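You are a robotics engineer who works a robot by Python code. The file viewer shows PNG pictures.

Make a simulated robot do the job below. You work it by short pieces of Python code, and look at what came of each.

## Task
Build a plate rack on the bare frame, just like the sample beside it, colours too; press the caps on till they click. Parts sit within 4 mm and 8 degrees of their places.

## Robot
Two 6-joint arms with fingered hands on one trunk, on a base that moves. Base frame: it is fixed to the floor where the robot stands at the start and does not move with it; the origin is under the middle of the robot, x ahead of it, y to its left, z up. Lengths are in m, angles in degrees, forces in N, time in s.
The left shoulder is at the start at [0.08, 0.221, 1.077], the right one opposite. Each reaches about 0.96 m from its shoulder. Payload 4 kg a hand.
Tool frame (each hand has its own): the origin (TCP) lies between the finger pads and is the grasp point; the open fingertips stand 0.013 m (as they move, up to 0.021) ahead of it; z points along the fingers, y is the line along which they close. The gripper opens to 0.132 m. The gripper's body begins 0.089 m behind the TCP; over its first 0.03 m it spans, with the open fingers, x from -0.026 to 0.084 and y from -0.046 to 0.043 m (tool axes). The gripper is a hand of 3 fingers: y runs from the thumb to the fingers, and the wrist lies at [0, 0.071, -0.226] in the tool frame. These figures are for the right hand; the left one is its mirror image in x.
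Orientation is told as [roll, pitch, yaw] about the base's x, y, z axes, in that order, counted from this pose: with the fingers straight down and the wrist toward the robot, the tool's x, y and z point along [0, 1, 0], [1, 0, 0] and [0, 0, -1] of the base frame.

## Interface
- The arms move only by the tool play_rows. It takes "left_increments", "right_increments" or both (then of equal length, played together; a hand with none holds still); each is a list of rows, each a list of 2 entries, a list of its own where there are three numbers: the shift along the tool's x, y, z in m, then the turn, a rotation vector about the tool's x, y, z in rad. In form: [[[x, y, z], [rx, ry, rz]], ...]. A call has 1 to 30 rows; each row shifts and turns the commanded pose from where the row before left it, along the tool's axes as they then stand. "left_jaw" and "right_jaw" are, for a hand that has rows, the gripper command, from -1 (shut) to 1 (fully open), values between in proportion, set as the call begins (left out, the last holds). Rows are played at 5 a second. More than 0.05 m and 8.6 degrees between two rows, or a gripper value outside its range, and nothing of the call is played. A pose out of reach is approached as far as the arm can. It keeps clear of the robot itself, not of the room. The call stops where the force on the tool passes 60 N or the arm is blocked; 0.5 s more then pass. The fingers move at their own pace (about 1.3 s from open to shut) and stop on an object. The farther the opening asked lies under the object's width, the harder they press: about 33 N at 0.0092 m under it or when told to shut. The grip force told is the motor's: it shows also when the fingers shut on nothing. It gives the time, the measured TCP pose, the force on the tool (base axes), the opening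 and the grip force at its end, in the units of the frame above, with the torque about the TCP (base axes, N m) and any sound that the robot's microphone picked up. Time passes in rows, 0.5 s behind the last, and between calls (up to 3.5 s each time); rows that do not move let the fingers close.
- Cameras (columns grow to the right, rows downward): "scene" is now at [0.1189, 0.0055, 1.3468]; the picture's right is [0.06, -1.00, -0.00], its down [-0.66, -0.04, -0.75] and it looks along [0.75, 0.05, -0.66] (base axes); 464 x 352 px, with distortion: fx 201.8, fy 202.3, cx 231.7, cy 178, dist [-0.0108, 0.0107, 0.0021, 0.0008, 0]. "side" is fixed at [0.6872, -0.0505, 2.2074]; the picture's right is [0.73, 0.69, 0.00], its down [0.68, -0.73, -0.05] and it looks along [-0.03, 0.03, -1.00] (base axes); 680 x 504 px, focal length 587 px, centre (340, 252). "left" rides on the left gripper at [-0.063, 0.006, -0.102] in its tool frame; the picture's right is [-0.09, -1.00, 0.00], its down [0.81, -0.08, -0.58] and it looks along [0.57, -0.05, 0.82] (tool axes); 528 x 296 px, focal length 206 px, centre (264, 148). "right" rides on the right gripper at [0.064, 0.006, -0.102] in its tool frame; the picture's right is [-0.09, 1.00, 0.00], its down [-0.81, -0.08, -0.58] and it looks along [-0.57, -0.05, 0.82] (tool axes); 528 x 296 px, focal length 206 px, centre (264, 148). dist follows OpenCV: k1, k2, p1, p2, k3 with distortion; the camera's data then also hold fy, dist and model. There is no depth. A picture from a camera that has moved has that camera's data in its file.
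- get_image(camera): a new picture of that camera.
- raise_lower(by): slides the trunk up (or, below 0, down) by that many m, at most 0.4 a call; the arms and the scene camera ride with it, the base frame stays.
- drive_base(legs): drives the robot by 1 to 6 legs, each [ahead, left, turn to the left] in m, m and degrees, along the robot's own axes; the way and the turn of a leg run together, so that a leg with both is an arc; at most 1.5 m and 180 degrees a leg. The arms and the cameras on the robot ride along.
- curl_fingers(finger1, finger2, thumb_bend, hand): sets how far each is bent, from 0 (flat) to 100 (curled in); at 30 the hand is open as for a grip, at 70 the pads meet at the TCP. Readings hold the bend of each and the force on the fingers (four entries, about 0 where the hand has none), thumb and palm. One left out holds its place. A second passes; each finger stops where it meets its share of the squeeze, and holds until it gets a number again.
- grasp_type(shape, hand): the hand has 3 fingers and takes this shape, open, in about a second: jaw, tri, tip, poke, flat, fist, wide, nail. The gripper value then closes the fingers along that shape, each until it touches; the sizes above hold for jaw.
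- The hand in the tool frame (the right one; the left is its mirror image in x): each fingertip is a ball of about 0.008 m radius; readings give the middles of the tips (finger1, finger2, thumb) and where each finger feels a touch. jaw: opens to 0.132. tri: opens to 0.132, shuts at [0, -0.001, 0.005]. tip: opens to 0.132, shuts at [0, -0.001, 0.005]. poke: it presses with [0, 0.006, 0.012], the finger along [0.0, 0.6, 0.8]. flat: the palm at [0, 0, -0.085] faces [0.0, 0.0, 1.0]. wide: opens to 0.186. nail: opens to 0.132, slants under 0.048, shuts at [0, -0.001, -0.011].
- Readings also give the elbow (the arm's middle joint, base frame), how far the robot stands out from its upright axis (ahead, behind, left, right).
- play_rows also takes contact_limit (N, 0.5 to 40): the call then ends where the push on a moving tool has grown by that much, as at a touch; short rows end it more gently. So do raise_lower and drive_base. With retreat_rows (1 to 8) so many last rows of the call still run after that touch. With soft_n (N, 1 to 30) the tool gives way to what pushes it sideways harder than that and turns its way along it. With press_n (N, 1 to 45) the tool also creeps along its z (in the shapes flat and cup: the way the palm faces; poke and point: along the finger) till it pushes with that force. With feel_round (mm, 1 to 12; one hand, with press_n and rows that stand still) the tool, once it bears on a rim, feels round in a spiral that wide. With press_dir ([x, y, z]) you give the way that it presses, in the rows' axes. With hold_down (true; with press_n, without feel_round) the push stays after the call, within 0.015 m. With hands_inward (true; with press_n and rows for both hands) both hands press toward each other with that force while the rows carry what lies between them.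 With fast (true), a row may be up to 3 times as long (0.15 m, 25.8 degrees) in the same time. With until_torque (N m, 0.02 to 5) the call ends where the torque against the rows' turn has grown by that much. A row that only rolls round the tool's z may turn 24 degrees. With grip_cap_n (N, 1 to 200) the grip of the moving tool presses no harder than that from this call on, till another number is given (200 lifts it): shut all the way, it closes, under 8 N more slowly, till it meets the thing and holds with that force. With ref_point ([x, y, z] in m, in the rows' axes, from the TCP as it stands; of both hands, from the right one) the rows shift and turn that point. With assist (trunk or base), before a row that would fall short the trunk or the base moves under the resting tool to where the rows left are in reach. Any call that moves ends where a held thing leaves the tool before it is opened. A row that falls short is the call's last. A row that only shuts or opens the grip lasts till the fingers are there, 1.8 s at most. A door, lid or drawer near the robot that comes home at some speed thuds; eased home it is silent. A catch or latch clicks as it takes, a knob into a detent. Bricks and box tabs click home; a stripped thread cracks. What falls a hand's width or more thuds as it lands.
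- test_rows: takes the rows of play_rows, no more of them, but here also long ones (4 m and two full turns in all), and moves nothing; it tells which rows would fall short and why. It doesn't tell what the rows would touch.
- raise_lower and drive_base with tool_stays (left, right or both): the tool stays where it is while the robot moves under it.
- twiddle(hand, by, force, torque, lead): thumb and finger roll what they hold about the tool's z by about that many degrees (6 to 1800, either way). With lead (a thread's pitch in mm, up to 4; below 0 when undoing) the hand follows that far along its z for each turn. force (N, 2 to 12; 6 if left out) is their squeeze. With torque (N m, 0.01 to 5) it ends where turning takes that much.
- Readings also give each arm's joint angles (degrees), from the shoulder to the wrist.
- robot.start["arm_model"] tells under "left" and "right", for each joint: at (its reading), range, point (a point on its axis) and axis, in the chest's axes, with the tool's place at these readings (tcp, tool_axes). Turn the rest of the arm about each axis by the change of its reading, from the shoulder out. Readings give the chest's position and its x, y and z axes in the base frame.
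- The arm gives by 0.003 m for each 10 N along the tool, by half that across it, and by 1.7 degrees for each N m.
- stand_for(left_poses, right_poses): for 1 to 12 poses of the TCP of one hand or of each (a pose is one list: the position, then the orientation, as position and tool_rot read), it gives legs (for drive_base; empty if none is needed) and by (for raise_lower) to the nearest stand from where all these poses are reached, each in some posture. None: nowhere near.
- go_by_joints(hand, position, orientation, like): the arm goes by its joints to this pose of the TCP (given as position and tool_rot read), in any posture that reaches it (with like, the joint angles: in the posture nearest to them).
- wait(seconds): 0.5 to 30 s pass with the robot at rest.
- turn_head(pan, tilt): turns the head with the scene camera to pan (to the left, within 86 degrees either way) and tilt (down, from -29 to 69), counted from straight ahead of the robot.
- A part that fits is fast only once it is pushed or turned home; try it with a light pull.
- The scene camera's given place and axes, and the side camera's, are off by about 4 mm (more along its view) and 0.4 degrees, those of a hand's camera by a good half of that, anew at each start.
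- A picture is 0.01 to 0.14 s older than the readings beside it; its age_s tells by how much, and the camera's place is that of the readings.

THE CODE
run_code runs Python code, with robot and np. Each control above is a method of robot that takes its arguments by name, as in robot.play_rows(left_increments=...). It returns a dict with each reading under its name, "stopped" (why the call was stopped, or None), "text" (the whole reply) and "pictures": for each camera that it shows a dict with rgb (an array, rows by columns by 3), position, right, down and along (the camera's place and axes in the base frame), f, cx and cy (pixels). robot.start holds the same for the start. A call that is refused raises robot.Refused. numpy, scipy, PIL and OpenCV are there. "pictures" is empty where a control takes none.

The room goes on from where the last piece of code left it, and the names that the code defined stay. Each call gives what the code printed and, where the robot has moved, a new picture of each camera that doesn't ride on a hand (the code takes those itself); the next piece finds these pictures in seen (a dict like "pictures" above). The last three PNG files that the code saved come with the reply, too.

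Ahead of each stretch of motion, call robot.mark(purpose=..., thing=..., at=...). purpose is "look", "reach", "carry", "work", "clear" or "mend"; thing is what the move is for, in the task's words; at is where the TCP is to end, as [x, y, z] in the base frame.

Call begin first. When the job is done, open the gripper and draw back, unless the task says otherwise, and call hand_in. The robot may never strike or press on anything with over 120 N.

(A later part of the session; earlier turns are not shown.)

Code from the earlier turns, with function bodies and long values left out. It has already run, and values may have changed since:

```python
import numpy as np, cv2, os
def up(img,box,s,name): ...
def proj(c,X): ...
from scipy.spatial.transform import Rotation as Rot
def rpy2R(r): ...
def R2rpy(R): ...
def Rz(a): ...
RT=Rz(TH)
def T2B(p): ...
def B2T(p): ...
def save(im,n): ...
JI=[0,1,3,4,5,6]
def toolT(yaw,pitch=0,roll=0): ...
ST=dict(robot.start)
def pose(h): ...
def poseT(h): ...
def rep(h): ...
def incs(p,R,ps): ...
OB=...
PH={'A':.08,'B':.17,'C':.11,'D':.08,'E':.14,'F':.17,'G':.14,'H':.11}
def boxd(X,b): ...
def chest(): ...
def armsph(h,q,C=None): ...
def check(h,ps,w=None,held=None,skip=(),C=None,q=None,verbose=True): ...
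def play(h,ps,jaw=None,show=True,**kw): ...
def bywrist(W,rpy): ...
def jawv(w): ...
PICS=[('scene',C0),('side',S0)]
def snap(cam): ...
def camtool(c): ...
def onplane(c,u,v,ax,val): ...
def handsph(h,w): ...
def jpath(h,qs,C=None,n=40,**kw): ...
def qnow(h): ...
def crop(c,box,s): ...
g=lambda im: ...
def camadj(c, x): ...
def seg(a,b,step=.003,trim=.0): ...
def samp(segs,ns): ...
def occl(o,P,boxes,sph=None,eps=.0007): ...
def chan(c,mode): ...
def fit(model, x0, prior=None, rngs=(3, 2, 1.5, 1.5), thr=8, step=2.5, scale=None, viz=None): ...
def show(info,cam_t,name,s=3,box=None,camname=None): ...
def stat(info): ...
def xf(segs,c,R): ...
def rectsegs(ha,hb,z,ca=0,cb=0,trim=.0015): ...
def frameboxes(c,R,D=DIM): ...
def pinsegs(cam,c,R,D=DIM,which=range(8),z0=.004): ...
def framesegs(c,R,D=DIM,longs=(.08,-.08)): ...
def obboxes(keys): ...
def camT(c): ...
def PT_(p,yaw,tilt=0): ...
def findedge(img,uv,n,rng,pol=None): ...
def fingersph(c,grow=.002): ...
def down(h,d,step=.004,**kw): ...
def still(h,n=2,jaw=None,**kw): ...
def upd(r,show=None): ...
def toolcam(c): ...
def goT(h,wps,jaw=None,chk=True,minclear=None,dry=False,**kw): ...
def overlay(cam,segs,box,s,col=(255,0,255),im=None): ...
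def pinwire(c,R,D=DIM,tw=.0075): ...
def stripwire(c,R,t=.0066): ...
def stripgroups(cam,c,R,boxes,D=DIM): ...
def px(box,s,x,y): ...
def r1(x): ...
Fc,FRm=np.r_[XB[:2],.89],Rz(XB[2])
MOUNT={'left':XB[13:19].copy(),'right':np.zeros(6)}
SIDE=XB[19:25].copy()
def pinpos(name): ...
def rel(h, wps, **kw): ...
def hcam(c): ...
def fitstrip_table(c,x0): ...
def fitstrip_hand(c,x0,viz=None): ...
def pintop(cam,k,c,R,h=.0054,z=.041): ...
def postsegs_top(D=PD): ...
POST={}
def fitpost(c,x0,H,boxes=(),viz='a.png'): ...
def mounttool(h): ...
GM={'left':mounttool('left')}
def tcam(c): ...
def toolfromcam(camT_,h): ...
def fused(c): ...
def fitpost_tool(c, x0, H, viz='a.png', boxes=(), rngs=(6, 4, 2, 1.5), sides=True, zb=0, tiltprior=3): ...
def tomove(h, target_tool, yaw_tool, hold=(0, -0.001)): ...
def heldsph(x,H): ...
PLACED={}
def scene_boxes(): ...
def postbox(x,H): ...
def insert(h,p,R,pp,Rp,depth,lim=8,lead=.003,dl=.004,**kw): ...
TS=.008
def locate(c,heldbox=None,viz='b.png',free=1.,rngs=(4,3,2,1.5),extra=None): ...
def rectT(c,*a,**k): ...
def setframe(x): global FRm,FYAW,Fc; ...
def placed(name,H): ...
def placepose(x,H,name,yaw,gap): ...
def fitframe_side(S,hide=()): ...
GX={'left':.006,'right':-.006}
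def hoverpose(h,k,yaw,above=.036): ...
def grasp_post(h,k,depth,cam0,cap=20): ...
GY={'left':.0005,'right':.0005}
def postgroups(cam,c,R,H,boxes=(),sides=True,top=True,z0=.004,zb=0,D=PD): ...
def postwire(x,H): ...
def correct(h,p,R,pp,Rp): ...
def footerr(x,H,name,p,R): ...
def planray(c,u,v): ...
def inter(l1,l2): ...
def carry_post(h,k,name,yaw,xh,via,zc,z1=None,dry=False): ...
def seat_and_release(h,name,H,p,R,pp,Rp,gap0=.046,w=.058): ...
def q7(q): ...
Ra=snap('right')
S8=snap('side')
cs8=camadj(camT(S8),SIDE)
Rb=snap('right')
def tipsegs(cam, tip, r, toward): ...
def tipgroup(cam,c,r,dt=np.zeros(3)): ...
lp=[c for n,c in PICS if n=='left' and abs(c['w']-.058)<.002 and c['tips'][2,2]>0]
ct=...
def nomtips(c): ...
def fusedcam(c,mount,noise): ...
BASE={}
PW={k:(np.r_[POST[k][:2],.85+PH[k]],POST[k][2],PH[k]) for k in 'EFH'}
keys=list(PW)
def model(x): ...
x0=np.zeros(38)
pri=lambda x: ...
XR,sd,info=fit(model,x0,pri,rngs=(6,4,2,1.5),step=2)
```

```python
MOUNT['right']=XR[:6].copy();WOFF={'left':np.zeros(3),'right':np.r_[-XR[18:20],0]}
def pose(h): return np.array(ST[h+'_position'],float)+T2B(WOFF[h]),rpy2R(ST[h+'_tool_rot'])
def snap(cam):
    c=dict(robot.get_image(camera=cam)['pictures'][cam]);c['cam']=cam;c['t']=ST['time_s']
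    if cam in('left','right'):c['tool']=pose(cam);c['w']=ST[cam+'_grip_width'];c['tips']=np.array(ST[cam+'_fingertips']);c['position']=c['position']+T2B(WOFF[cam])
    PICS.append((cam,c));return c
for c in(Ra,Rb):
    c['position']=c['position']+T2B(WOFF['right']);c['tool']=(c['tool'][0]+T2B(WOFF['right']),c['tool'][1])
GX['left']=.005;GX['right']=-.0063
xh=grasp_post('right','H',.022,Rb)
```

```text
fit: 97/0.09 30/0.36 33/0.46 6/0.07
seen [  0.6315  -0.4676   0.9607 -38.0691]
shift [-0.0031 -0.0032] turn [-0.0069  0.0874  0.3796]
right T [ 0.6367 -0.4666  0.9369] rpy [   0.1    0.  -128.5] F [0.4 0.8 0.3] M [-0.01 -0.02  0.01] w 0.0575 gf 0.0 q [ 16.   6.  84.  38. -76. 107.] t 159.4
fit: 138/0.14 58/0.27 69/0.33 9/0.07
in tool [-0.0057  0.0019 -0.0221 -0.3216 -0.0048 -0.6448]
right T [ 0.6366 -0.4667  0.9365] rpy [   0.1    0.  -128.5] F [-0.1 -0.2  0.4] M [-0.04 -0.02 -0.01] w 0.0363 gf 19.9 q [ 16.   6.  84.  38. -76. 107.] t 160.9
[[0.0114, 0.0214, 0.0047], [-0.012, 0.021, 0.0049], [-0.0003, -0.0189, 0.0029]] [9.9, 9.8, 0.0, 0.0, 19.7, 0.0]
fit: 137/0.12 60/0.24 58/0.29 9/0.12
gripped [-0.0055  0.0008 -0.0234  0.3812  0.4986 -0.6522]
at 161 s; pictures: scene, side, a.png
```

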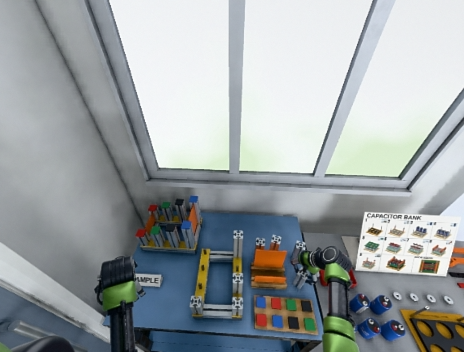

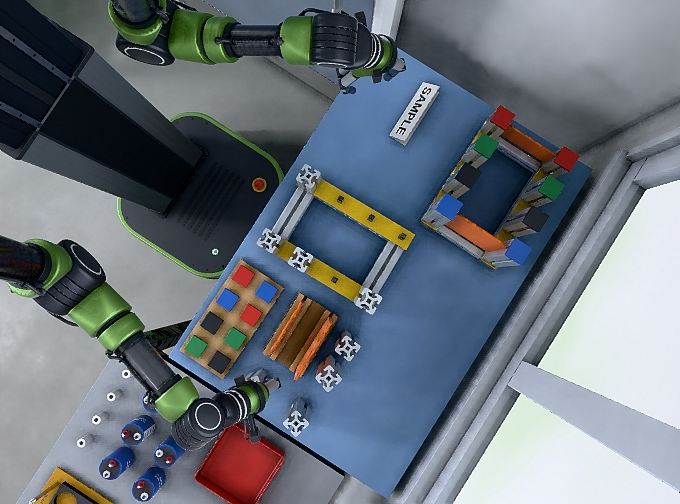

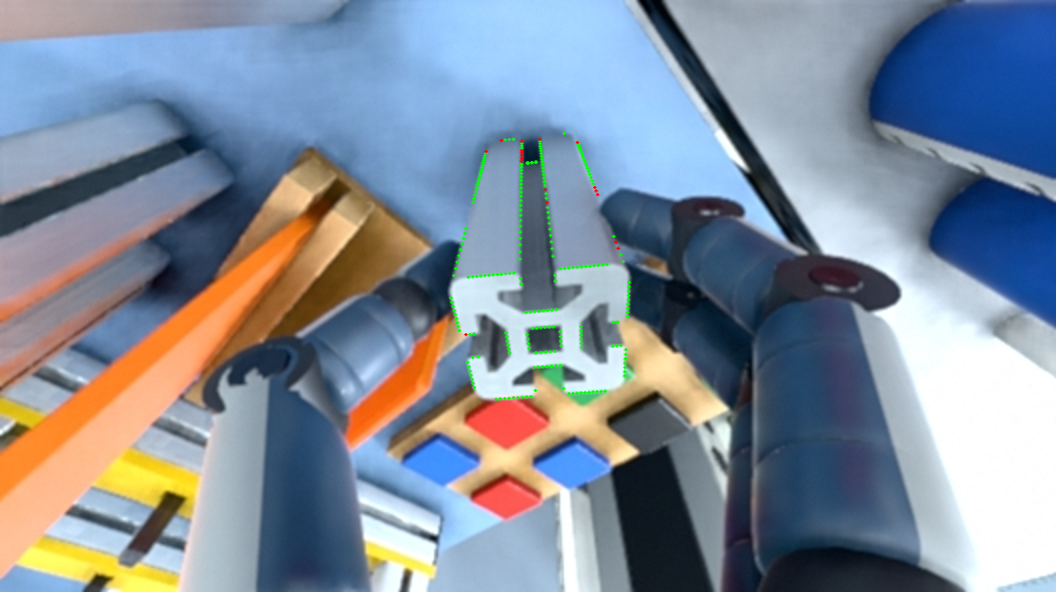

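```python
xh,p,R,pp,Rp=carry_post('right','H','L2',-90,xh,[((.59,-.30,1.125),toolT(-108)),((.575,-.13,1.125),toolT(-93))],1.115,z1=1.06)
```

```text
rows 22 joint margin (np.float64(15.0), 'j6', 9) max dq 5 q end [-39.  19.  82.  31. -76. 127.] | clear: held-pL2 7mm@21, held-top 8mm@0, hand-panT 17mm@0, held-holder 25mm@0, held-PR2 30mm@13, held-panS 35mm@0
right T [ 0.5696 -0.0247  1.0337] rpy [ -0.5  -0.1 -88.5] F [-0.4  0.6 -2.4] M [-0.01  0.    0.02] w 0.0355 gf 20.6 q [-39.  17.  85.  32. -78. 128.] t 166.4
fit: 124/0.17 57/0.50 69/0.20 9/0.04
[-0.0055  0.0001 -0.0231 -0.0442  0.99   -0.4209]
fit: 0/0.00 0/0.00 31/0.33 39/0.15
locate: off [ 0.0476 -1.4763 -1.4202] [-0.0322  0.0297 -0.0131] strips [-0.      0.4555  0.0008 -0.     -0.0862 -0.0127] sd [1.1996 0.6373 0.8814]
corr [ 3.7627  3.1616 -1.6654] [ 0.2284  0.4668 -0.1051]
foot off (mm) [-3.1 -3.5 47.6] tilt [ 0.47 -0.23]
at 166 s; pictures: scene, side, a.png, b.png
```

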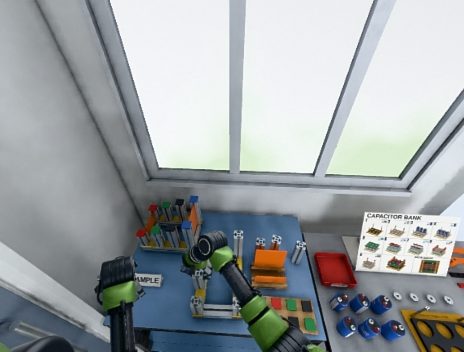

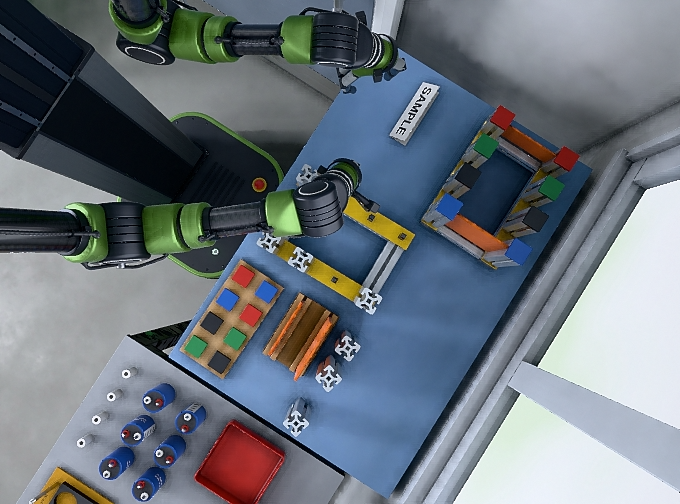

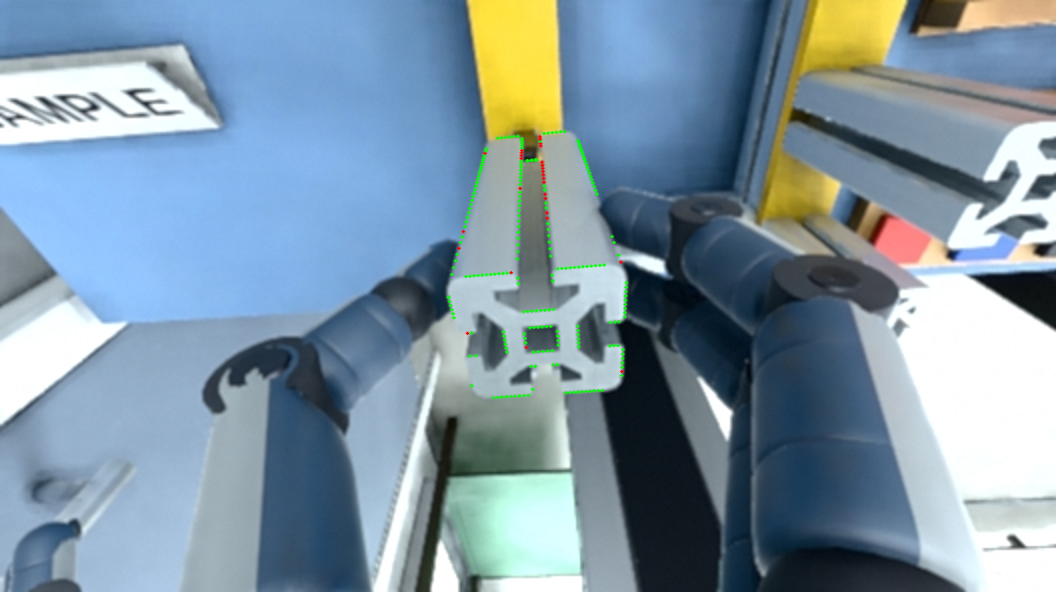

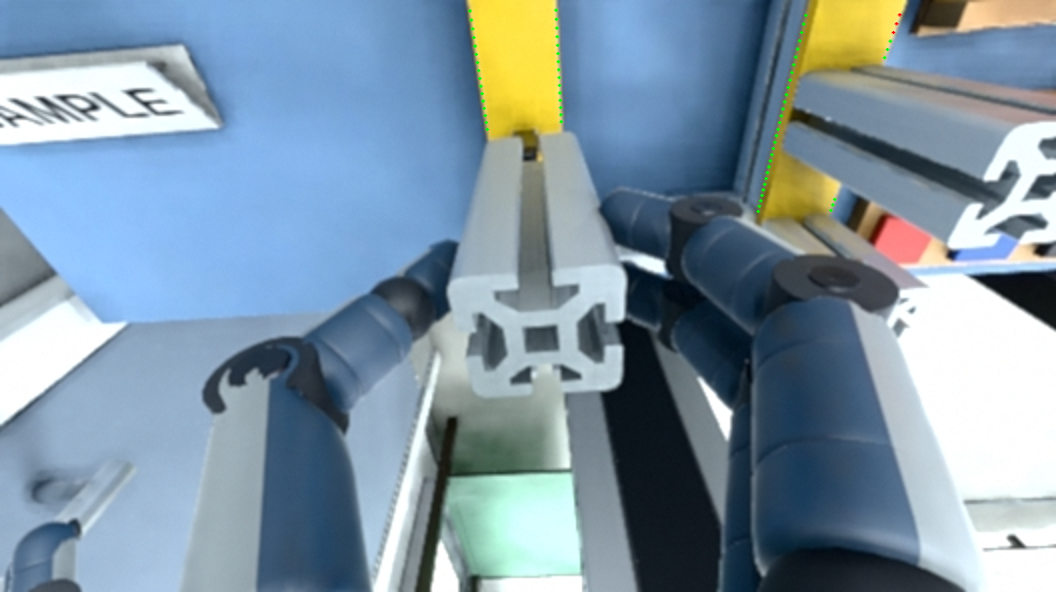

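```python
def placedgroups(cam,B):
    G=[]
    for n,H in PLACED.items():
        c_=pinpos(n)+[0,0,TS+H];Bo=[b_ for b_ in B if np.linalg.norm(b_[0][:2]-c_[:2])>.008 or b_[0][2]<.92]
        for g_ in postgroups(cam,c_,FRm,H,Bo,top=n not in CAPPED,z0=.01):g_['w']=.35;G.append(g_)
    return G
CAPPED={}
c=PICS[-1][1]
p,R,cam,xx=locate(c,postbox(xh,.11),free=3,extra=placedgroups,rngs=(5,4,2,1.5));e=footerr(xh,.11,'L2',p,R)
def footview(c,cam,xh,H,name='a.png'):
    f=proj(tcam(c),xh[:3]+Rot.from_rotvec(np.radians(xh[3:6])).apply([0,0,H]))[0];b=(int(f[0])-30,max(0,int(f[1])-35),int(f[0])+30,int(f[1])+15)
    im=overlay(cam,pinwire(Fc,FRm),b,11);im=overlay(tcam(c),postwire(xh,H),b,11,(0,255,0),im);save(np.hstack([g(crop(cam,b,11)),im]),name)
footview(c,cam,xh,.11)
```

```text
fit: 0/0.00 0/0.00 29/0.19 39/0.14 0/0.00 8/0.23 18/0.40 55/0.24 45/0.35 78/0.26 0/0.00 0/0.00 0/0.00 0/0.00 0/0.00 0/0.00 0/0.00
locate: off [-2.0529 -2.1578 -3.138 ] [ 0.0251  0.1905 -0.0373] strips [-0.0001  0.0176  0.0015  0.0006  0.4645 -0.0339] sd [0.56   0.592  0.4406]
foot off (mm) [-5.4 -4.1 45.9] tilt [ 0.31 -0.17]
at 166 s; pictures: b.png, a.png
```

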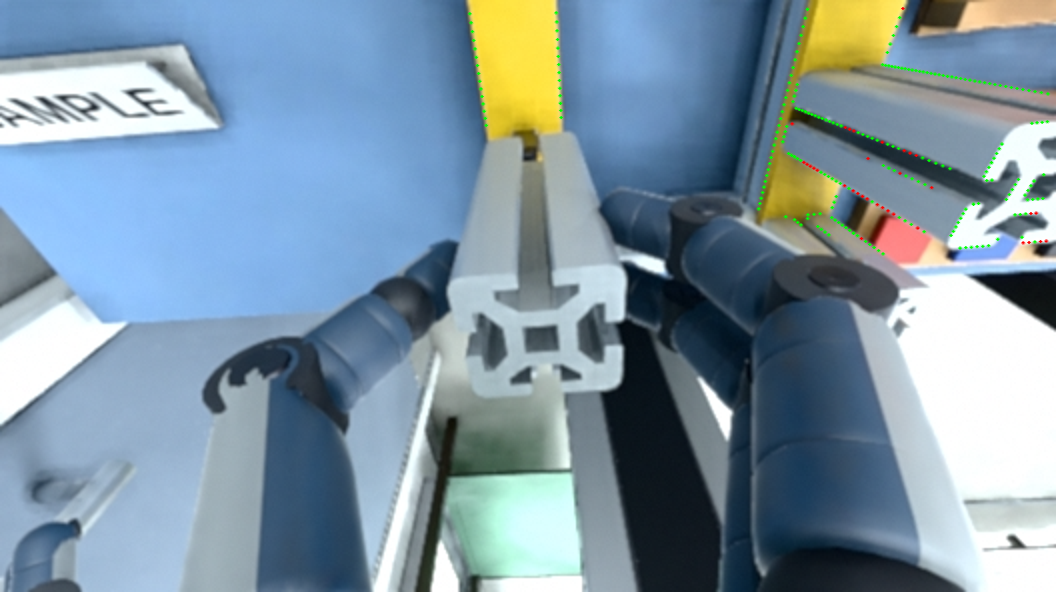

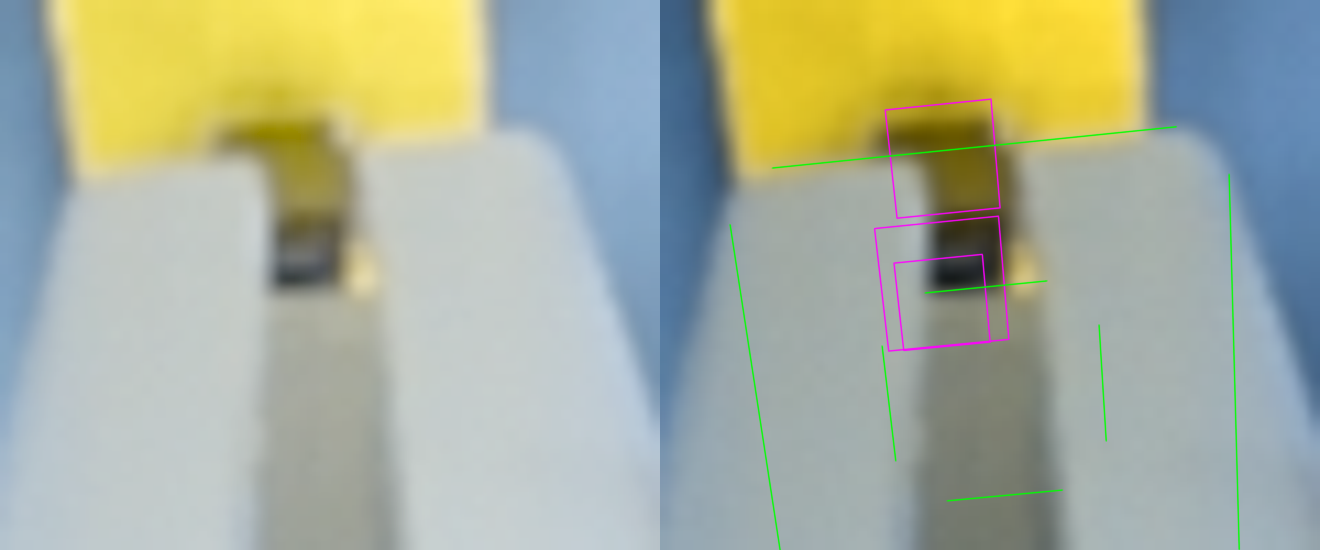

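```python
def remeasure(h,xh,H,name,yaw,gap=.045):
    c=snap(h);xh,_=fitpost_tool(c,xh,H,rngs=(3,2,1.5,1.2),viz=None);print(xh)
    p,R,cam,xx=locate(c,postbox(xh,H),free=3,extra=placedgroups,rngs=(5,4,2,1.5));e=footerr(xh,H,name,p,R);footview(c,cam,xh,H)
    pp,Rp=placepose(xh,H,name,yaw,gap);return xh,p,R,pp,Rp
pp,Rp=placepose(xh,.11,'L2',-90,.045);correct('right',p,R,pp,Rp)
xh,p,R,pp,Rp=remeasure('right',xh,.11,'L2',-90)
```

```text
right T [ 0.5747 -0.0213  1.0327] rpy [ -0.5  -0.1 -88.5] F [-0.6  0.3 -1.6] M [ 0.02 -0.01  0.01] w 0.0355 gf 20.2 q [-39.  18.  84.  32. -77. 127.] t 167.4
fit: 121/0.20 61/0.42 70/0.22 9/0.31
[-0.0056  0.0001 -0.023  -0.08    0.873  -0.4512]
fit: 0/0.00 0/0.00 31/0.14 40/0.15 0/0.00 2/0.95 15/0.51 53/0.27 47/0.29 77/0.32 0/0.00 0/0.00 0/0.00 0/0.00 0/0.00 0/0.00 0/0.00
locate: off [-1.4174 -2.0264 -2.8832] [ 0.068   0.1749 -0.0687] strips [-0.0001 -0.0293  0.0006  0.0005  0.4602 -0.0314] sd [0.606  0.606  0.4558]
foot off (mm) [-0.1 -1.4 45.4] tilt [ 0.17 -0.18]
at 167 s; pictures: scene, side, b.png, a.png
```

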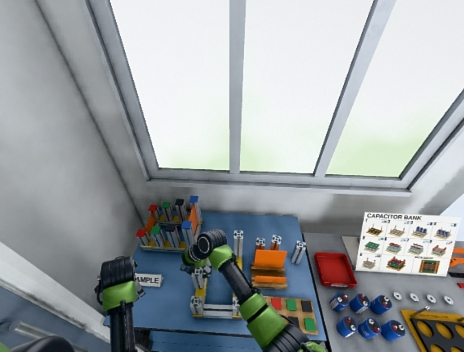

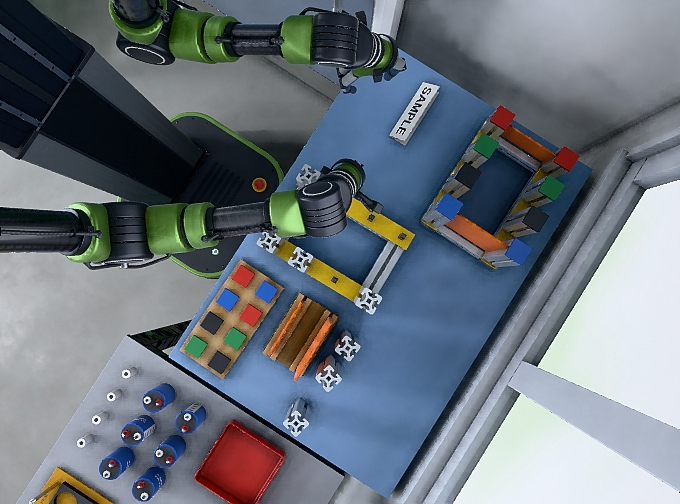

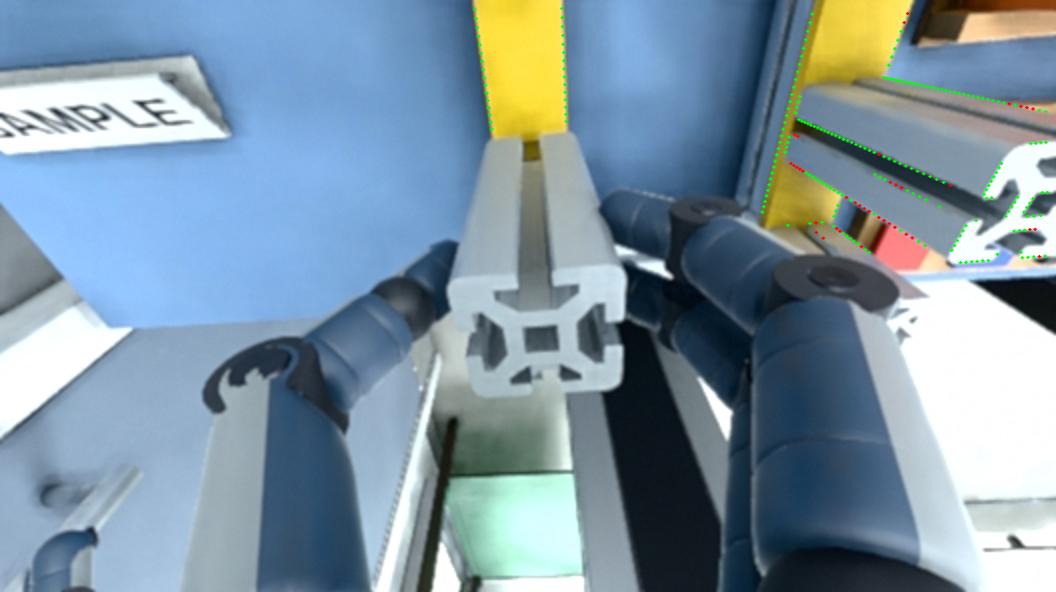

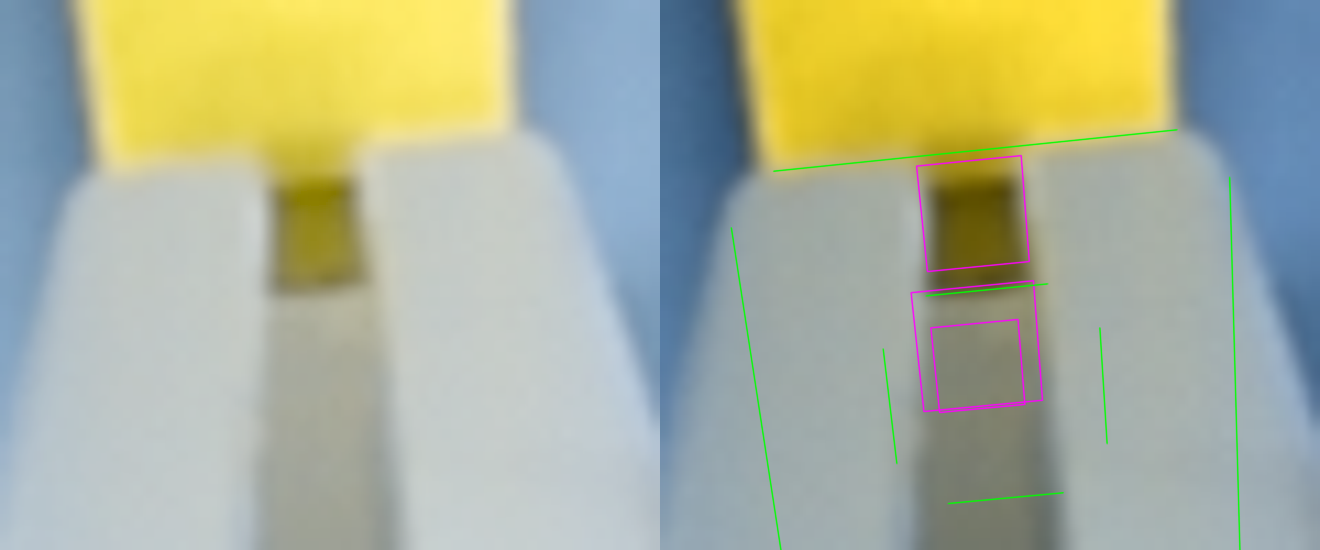

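```python
seat_and_release('right','L2',.11,p,R,pp,Rp,gap0=.045)
robot.mark(purpose='reach',thing='140 mm post',at=T2B((*POST['G'][:2],.968)).tolist())
p,R=poseT('right');hp=hoverpose('right','G',POST['G'][2]-90)
r=goT('right',[((p[0],p[1],1.075),R),((.60,-.27,1.085),toolT(-95)),((.72,-.465,1.075),hp[1]),hp],w=.058,blend=1.5)
c=snap('right')
xh=grasp_post('right','G',.024,c)
```

```text
STOPPED: stopped in row 14 (right hand): the force on the tool changed by as much as was asked; the commanded pose now lies on the row's line, as far along as the tool got
right T [ 0.5759 -0.0207  0.9867] rpy [ -1.2   0.2 -88.5] F [-0.5 -0.3  0.7] M [-0.01 -0.03 -0.01] w 0.0357 gf 20.6 q [-39.  18.  76.  34. -71. 123.] t 170.9
gap to seat (mm) -0.5
right T [ 0.5758 -0.0206  0.9865] rpy [ -1.1   0.2 -88.5] F [1.  0.8 0. ] M [-0.02  0.    0.  ] w 0.0574 gf 0.1 q [-39.  18.  75.  34. -71. 123.] t 172.2
None
rows 18 joint margin (np.float64(11.8), 'j6', 13) max dq 9 q end [ 13.  30.  63.  40. -93.  91.] | clear: hand-PL2 6mm@0, hand-G 27mm@17, hand-panT 43mm@13, hand-F 45mm@17, hand-PL1 51mm@0, hand-PR2 58mm@5
right T [ 0.7547 -0.4738  1.027 ] rpy [   0.1   -0.2 -102.4] F [ 0.6  0.1 -0.5] M [0.02 0.01 0.  ] w 0.0572 gf 0.2 q [ 14.  29.  65.  40. -94.  92.] t 177.0
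fit: 101/0.10 34/0.56 31/0.44 6/0.10
seen [  0.7496  -0.4709   0.9908 -12.8619]
shift [0.0012 0.0017] turn [ 0.2209  0.0489 -0.4218]
right T [ 0.7539 -0.4711  0.9644] rpy [  -0.2    0.3 -102.9] F [0.2 0.2 0.2] M [-0.01  0.01 -0.02] w 0.0572 gf 0.2 q [ 14.  31.  52.  40. -85.  84.] t 178.5
fit: 140/0.11 67/0.41 62/0.33 6/0.13
in tool [-0.0052 -0.0003 -0.0253 -0.5417  0.2086 -0.296 ]
right T [ 0.7552 -0.472   0.964 ] rpy [  -0.2    0.2 -102.9] F [-0.7  0.2 -0.1] M [-0.02  0.04 -0.02] w 0.036 gf 19.3 q [ 14.  32.  51.  40. -85.  84.] t 180.5
[[0.0122, 0.0215, 0.0046], [-0.0123, 0.0211, 0.0045], [-0.0002, -0.0191, 0.0024]] [9.2, 9.2, 0.1, 0.0, 18.2, 0.0]
fit: 138/0.11 71/0.28 57/0.29 6/0.07
gripped [-0.0067  0.0007 -0.0262 -0.0145  0.2209 -0.3763]
at 181 s; pictures: scene, side, a.png
```

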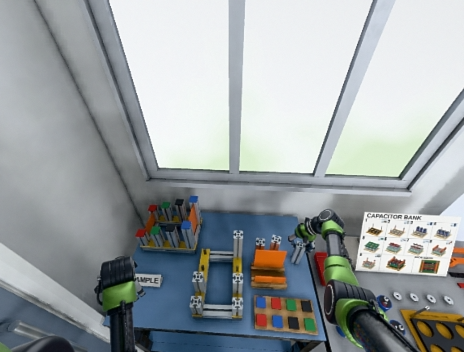

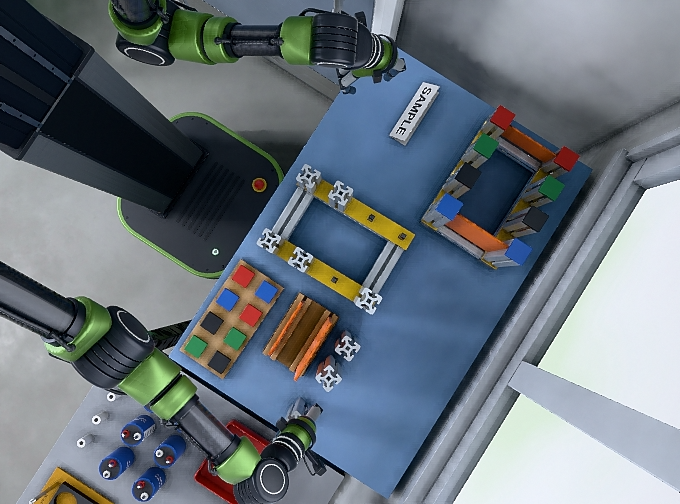

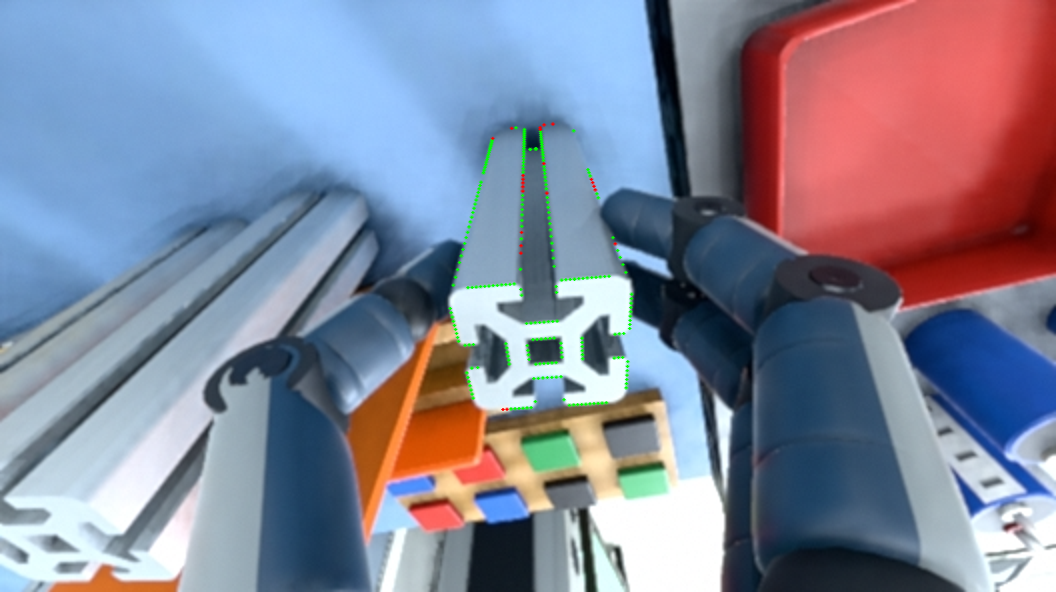

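```python
AIM={'left':np.zeros(3),'right':np.array([.0025,.002,.002])}
def carry_post(h,k,name,yaw,xh,via,zc,z1=None,dry=False):
    H=PH[k];robot.mark(purpose='carry',thing='%d mm post'%round(H*1000),at=T2B(pinpos(name)+[0,0,H-.015]).tolist())
    p,R=poseT(h);pp,Rp=placepose(xh,H,name,yaw,.046);OB.pop(k,None);pp=pp+AIM[h]
    wp=[((p[0],p[1],z1 or zc),R)]+via+[(np.r_[pp[:2],max(pp[2]+.014,zc-.005)],Rp),(pp,Rp)]
    r=goT(h,wp,held=heldsph(xh,H),w=.04,blend=1.6,dl=.035,dry=dry)
    if dry:return
    c=snap(h);xh,sd=fitpost_tool(c,xh,H,viz='c.png')
    return remeasure(h,xh,H,name,yaw)
via=[((.655,-.45,1.09),toolT(-98)),((.643,-.38,1.095),toolT(-92)),((.646,-.15,1.095),toolT(-89))]
xh,p,R,pp,Rp=carry_post('right','G','L3',-90,xh,via,1.095,z1=1.02)
```

```text
rows 21 joint margin (np.float64(4.5), 'j6', 6) max dq 10 q end [-34.  30.  69.  34. -77. 122.] | clear: held-top 9mm@0, held-pL3 9mm@20, held-panT 24mm@6, held-PR2 25mm@13, hand-F 30mm@0, held-PL2 37mm@17
right T [ 0.6589 -0.0176  1.0605] rpy [ -0.2  -0.2 -88.6] F [ 0.   0.6 -2.1] M [ 0.02 -0.04  0.03] w 0.036 gf 20.4 q [-34.  30.  70.  34. -78. 122.] t 185.8
fit: 123/0.14 73/0.35 81/0.24 6/0.16
fit: 123/0.15 73/0.36 81/0.25 6/0.15
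[-0.0069  0.0007 -0.026   0.2488  1.1    -0.1942]
fit: 0/0.00 12/0.11 29/0.27 60/0.21 0/0.00 0/0.00 0/0.00 0/0.00 5/0.79 18/0.36 0/0.00 0/0.00 0/0.00 0/0.00 14/0.23 0/0.00 0/0.00 0/0.00 0/0.00 0/0.00 0/0.00 0/0.00
locate: off [-1.6073 -0.6088 -2.5919] [ 0.1027  0.1534 -0.1441] strips [-0.0001  0.1412  0.0211  0.      0.0186 -0.0347] sd [0.8553 0.79   0.8007]
foot off (mm) [ 5.3  2.5 46.8] tilt [0.79 0.2 ]
at 186 s; pictures: scene, side, c.png, b.png, a.png
```

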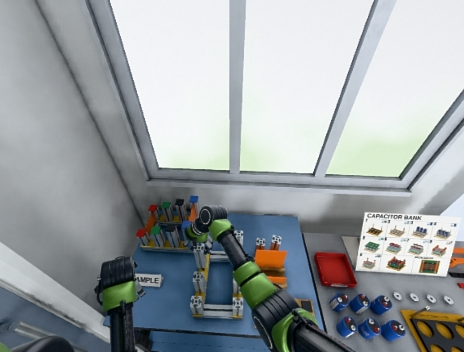

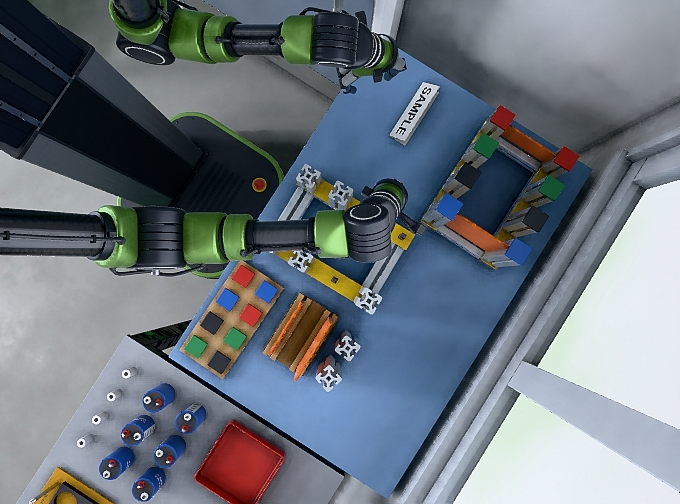

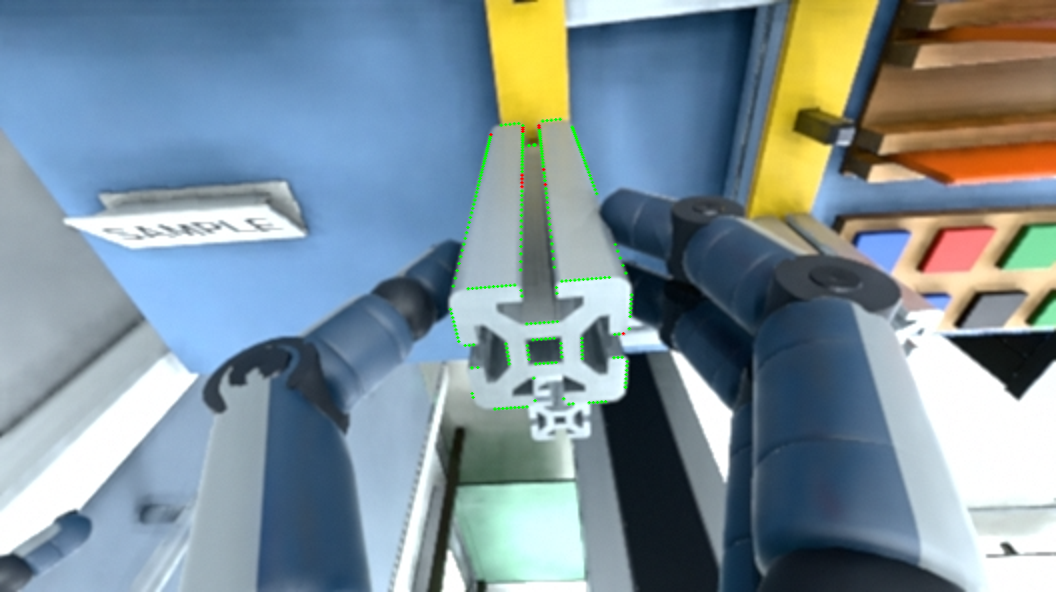

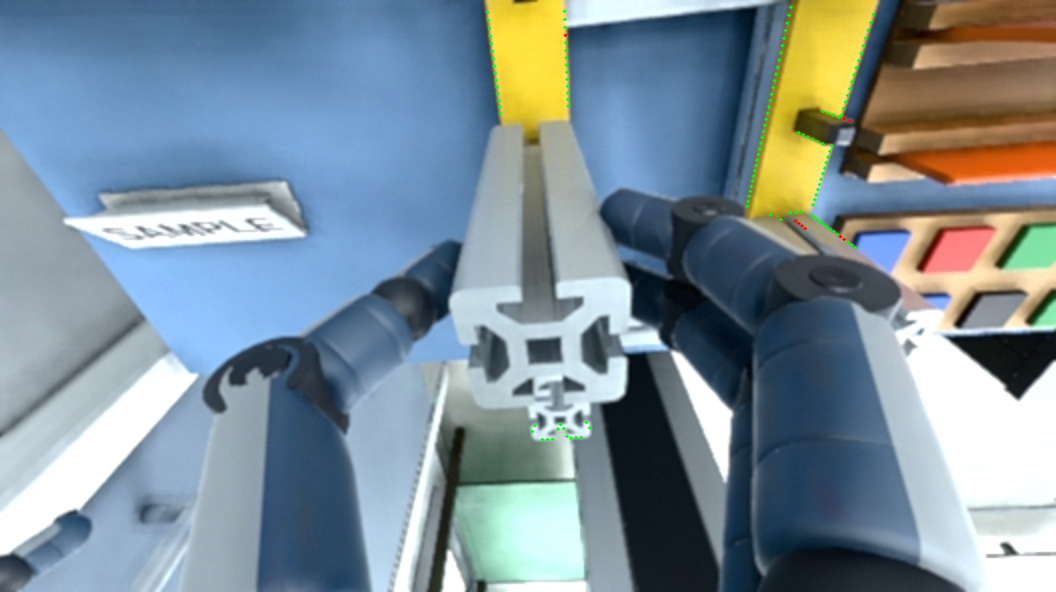

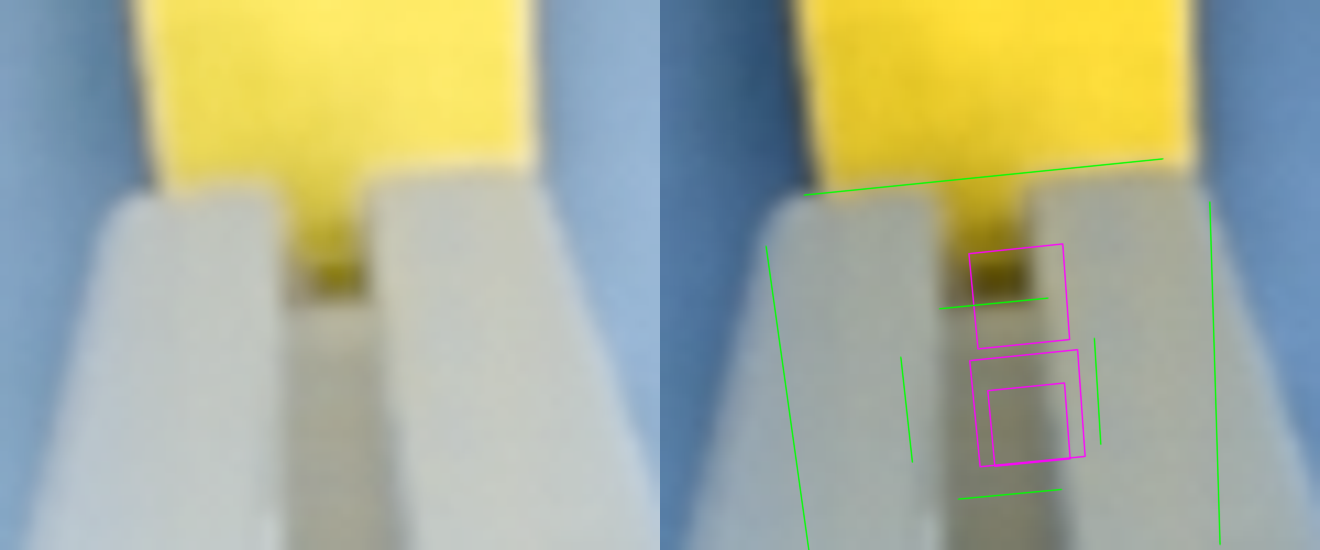

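```python
CMD={}
def meas(h): return np.array(ST[h+'_position'],float)+T2B(WOFF[h]),rpy2R(ST[h+'_tool_rot'])
def pose(h): return CMD.get(h) or meas(h)
def rows_call(**kw):
    pred={}
    for h in('left','right'):
        if h+'_increments' in kw:
            p,R=pose(h)
            for d,a in kw[h+'_increments']:p=p+R@np.array(d);R=R@Rot.from_rotvec(a).as_matrix()
            pred[h]=(p,R)
    r=upd(robot.play_rows(**kw))
    for h,(p,R) in pred.items():
        pm,Rm=meas(h);da=Rot.from_matrix(Rm@R.T).as_rotvec();p=p.copy()
        if r['stopped'] or 'press_n' in kw:p[2]=pm[2]
        if np.linalg.norm(pm-p)>.006 or np.linalg.norm(da)>.03: CMD[h]=(pm,Rm)
        else: CMD[h]=(p+.4*(pm-p),Rot.from_rotvec(.3*da).as_matrix()@R)
    return r
def play(h,ps,jaw=None,show=True,**kw):
    r=None
    for i in range(0,len(ps),30):
        p,R=pose(h);a={h+'_increments':incs(p,R,ps[i:i+30])}
        if jaw is not None and i==0:a[h+'_jaw']=jaw
        r=rows_call(**a,**kw)
        if r['stopped']:break
    if show:rep(h)
    return r
def down(h,d,step=.004,**kw):
    p,R=pose(h);n=int(np.ceil(abs(d)/step));v=(R.T@np.array([0,0,-d/n])).tolist()
    r=rows_call(**{h+'_increments':[[v,[0,0,0]]]*n},**kw);rep(h);return r
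def still(h,n=2,jaw=None,**kw):
    a={h+'_increments':[[[0,0,0],[0,0,0]]]*n}
    if jaw is not None:a[h+'_jaw']=jaw
    r=rows_call(**a,**kw);rep(h);return r
def rep(h):
    p,R=meas(h);p=B2T(p);R=RT.T@R
    print(h,'T',np.round(p,4),'rpy',np.round(R2rpy(R),1),'F',np.round(B2T(ST[h+'_ft_force']),1),'M',np.round(B2T(ST[h+'_moment']),2),'w',ST[h+'_grip_width'],'gf',ST[h+'_finger_force'],'q',np.round(np.array(ST[h+'_joint angles'])[JI]),'t',ST['time_s'])
def snap(cam):
    c=dict(robot.get_image(camera=cam)['pictures'][cam]);c['cam']=cam;c['t']=ST['time_s']
    if cam in('left','right'):c['tool']=meas(cam);c['w']=ST[cam+'_grip_width'];c['tips']=np.array(ST[cam+'_fingertips']);c['position']=c['position']+T2B(WOFF[cam])
    PICS.append((cam,c));return c
def insert(h,p,R,pp,Rp,depth,lim=8,lead=.001,dl=.004,**kw):
    d=pp-p;a=Rot.from_matrix(Rp@R.T).as_rotvec(degrees=True)
    return rel(h,[(d+[0,0,-lead],a),(d+[0,0,-depth],a)],dl=dl,blend=.5,ease=1,contact_limit=lim,**kw)
def grasp_post(h,k,depth,cam0,cap=20):
    H=PH[k];p,R=fused(cam0)
    xp=fitpost(cam0,POST[k],H);print('seen',xp)
    pc,Rc=toolfromcam(hcam(cam0),h);d=xp[:3]-pc
    yaw=R2rpy(Rc)[2];dy=(xp[3]-yaw+45)%90-45
    Rn=toolT(R2rpy(R)[2]+dy);a=Rot.from_matrix(Rn@R.T).as_rotvec(degrees=True)
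    d=d-Rn@np.array([GX[h],GY[h],0]);dz=.85+H-depth-p[2]
    print('shift',d[:2],'turn',a)
    if np.hypot(*d[:2])>.007 or abs(dy)>5: raise RuntimeError('post is not where expected')
    rel(h,[(np.r_[d[:2],dz*.3],a),(np.r_[d[:2],dz],a)],dl=.025,blend=1)
    c=snap(h);xt,_=fitpost_tool(c,[GX[h],GY[h],-depth,0,0,0],H,tiltprior=.3);print('in tool',xt)
    if abs(xt[0]-GX[h])>.004 or abs(xt[1]-GY[h])>.004 or abs(xt[5])>3: raise RuntimeError('post off centre')
    e=np.array([xt[0]-GX[h],xt[1]-GY[h],0])
    if abs(e[0])>.0013 or abs(e[1])>.002:
        rows_call(**{h+'_increments':[[e.tolist(),[0,0,0]]]});xt[:3]-=e
    still(h,1,jaw=-1,grip_cap_n=cap);print(ST.get(h+'_touch'),ST[h+'_finger forces'])
    c=snap(h);xg,_=fitpost_tool(c,xt,H);print('gripped',xg)
    return xg
seat_and_release('right','L3',.14,p,R,pp,Rp,gap0=.045,w=.056)
```

```text
STOPPED: stopped in row 15 (right hand): the force on the tool changed by as much as was asked; the commanded pose now lies on the row's line, as far along as the tool got
right T [ 0.6578 -0.019   1.0137] rpy [ -0.7  -0.1 -88.6] F [ 0.  -0.9  1.7] M [0.02 0.03 0.02] w 0.0358 gf 19.5 q [-34.  30.  62.  35. -72. 118.] t 189.4
gap to seat (mm) 0.1
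right T [ 0.6573 -0.019   1.0133] rpy [ -0.7  -0.2 -88.6] F [ 0.2  0.1 -0.5] M [0.   0.01 0.  ] w 0.0556 gf 0.1 q [-34.  30.  62.  35. -72. 118.] t 190.8
None
at 191 s; pictures: scene, side
```

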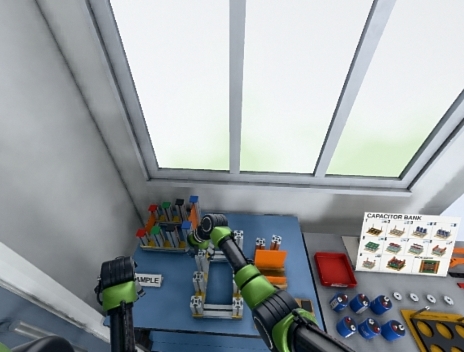

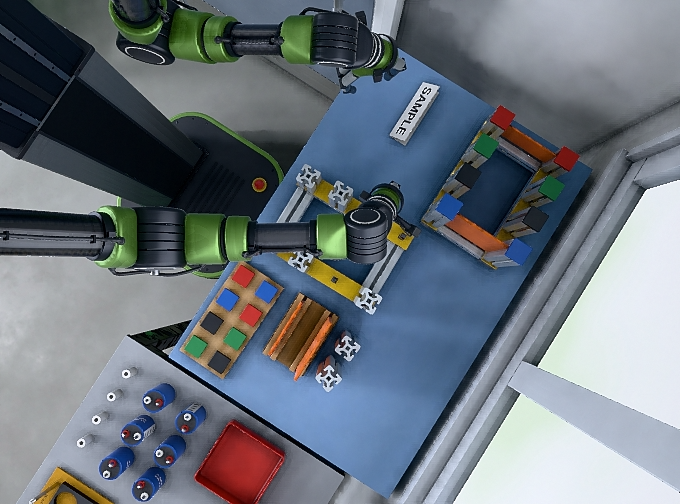

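```python
robot.mark(purpose='reach',thing='second tall post',at=T2B((*POST['F'][:2],1.003)).tolist())
p,R=poseT('right');hp=hoverpose('right','F',POST['F'][2]-90)
r=goT('right',[((p[0],p[1],1.105),R),((.70,-.22,1.115),toolT(-97)),((*hp[0][:2],1.10),hp[1]),hp],w=.056,blend=1.5)
c=snap('right')
xh=grasp_post('right','F',.017,c)
```

```text
rows 15 joint margin (np.float64(19.5), 'j6', 9) max dq 5 q end [  2.  27.  73.  39. -89. 107.] | clear: hand-PL3 6mm@0, hand-F 27mm@14, hand-PR4 33mm@8, hand-panT 39mm@14, hand-PL2 51mm@0, hand-E 55mm@14
right T [ 0.7589 -0.3558  1.0571] rpy [   0.1   -0.1 -105.6] F [0.7 0.2 0. ] M [ 0.03 -0.02  0.02] w 0.0556 gf 0.1 q [  2.  27.  74.  39. -90. 107.] t 194.9
fit: 103/0.09 40/0.53 42/0.23 6/0.11
seen [  0.7549  -0.355    1.0226 -15.8696]
shift [0.0013 0.0014] turn [ 0.0987  0.078  -0.3446]
right T [ 0.7599 -0.3536  1.0015] rpy [  -0.1    0.3 -106. ] F [-0.7 -0.2  0.6] M [-0.02 -0.01 -0.01] w 0.0556 gf 0.1 q [  2.  27.  65.  39. -82. 102.] t 196.4
fit: 134/0.15 71/0.37 79/0.18 6/0.16
in tool [-0.006   0.0007 -0.0191 -0.4835  0.2495 -0.2209]
right T [ 0.7598 -0.3536  1.001 ] rpy [  -0.2    0.3 -106.1] F [ 0.   0.  -0.2] M [-0.07  0.02  0.01] w 0.0363 gf 19.8 q [  2.  27.  65.  39. -82. 102.] t 198.0
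[[0.0121, 0.0206, 0.0056], [-0.0122, 0.0207, 0.0055], [0.0008, -0.0184, 0.003]] [9.3, 9.6, 0.1, 0.0, 18.8, 0.0]
fit: 134/0.12 70/0.25 76/0.18 6/0.40
gripped [-0.0063  0.     -0.0197 -0.3058  0.3645 -0.2597]
at 198 s; pictures: scene, side, a.png
```

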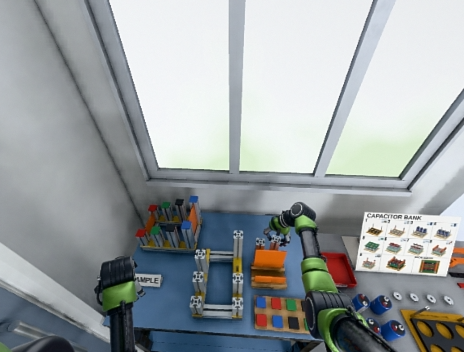

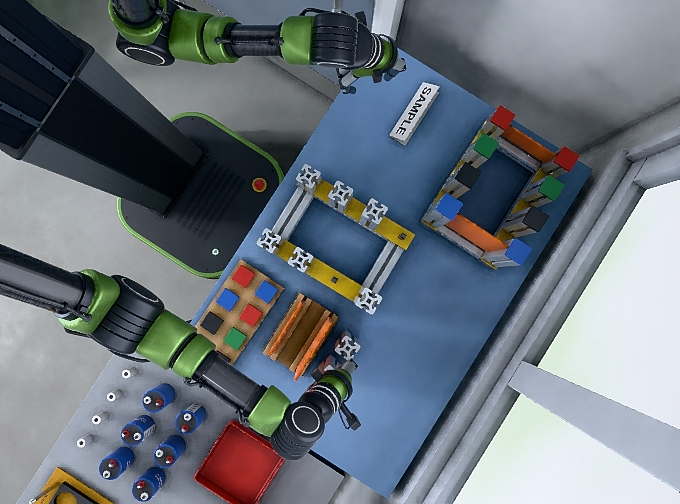

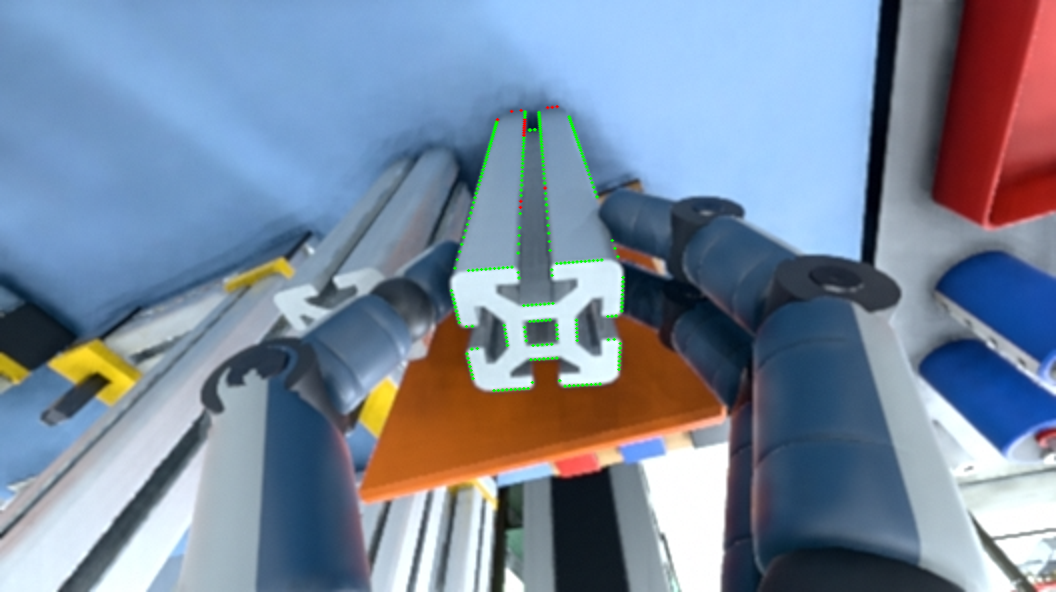

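```python
OB['sample']=(.857,.195,.102,.145,.85,1.085,0)
AIM['right']=np.array([.0015,.001,.002])
xg=xh+[0,0,0,0,1.1,0]
via=[((.825,-.33,1.11),toolT(-102)),((.825,-.15,1.115),toolT(-94)),((.76,-.06,1.115),toolT(-89))]
xh,p,R,pp,Rp=carry_post('right','F','L4',-90,xg,via,1.115,z1=1.05)
```

```text
rows 17 joint margin (np.float64(25.8), 'j6', 4) max dq 5 q end [-30.  46.  48.  37. -76. 116.] | clear: held-pL4 9mm@16, held-top 9mm@0, held-E 12mm@3, hand-E 17mm@0, held-holder 21mm@0, hand-panT 27mm@0
right T [ 0.7333 -0.0163  1.0952] rpy [ -1.2   0.4 -88.2] F [ 0.2  0.4 -3.1] M [ 0.01 -0.02  0.  ] w 0.0361 gf 20.2 q [-30.  44.  52.  36. -77. 116.] t 202.5
fit: 117/0.17 75/0.40 82/0.23 6/0.09
fit: 115/0.15 75/0.42 82/0.24 6/0.07
[-0.0069  0.0002 -0.019   0.281   1.3791 -0.0162]
fit: 73/0.10 3/0.27 12/0.24 30/0.12 0/0.00 0/0.00 0/0.00 0/0.00 0/0.00 0/0.00 48/0.15 77/0.51 101/0.25 19/0.23 0/0.00 0/0.00 0/0.00 21/0.22 0/0.00 0/0.00 0/0.00 0/0.00 0/0.00 0/0.00 0/0.00
locate: off [-1.6908 -1.031  -2.0167] [ 0.1756  0.2064 -0.2038] strips [-0.4536 -0.0002 -0.0011 -0.1387 -0.1126 -0.0084] sd [0.3474 0.521  0.3543]
foot off (mm) [-3.2  3.1 44.3] tilt [-0.03  0.84]
at 203 s; pictures: scene, side, c.png, b.png, a.png
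```

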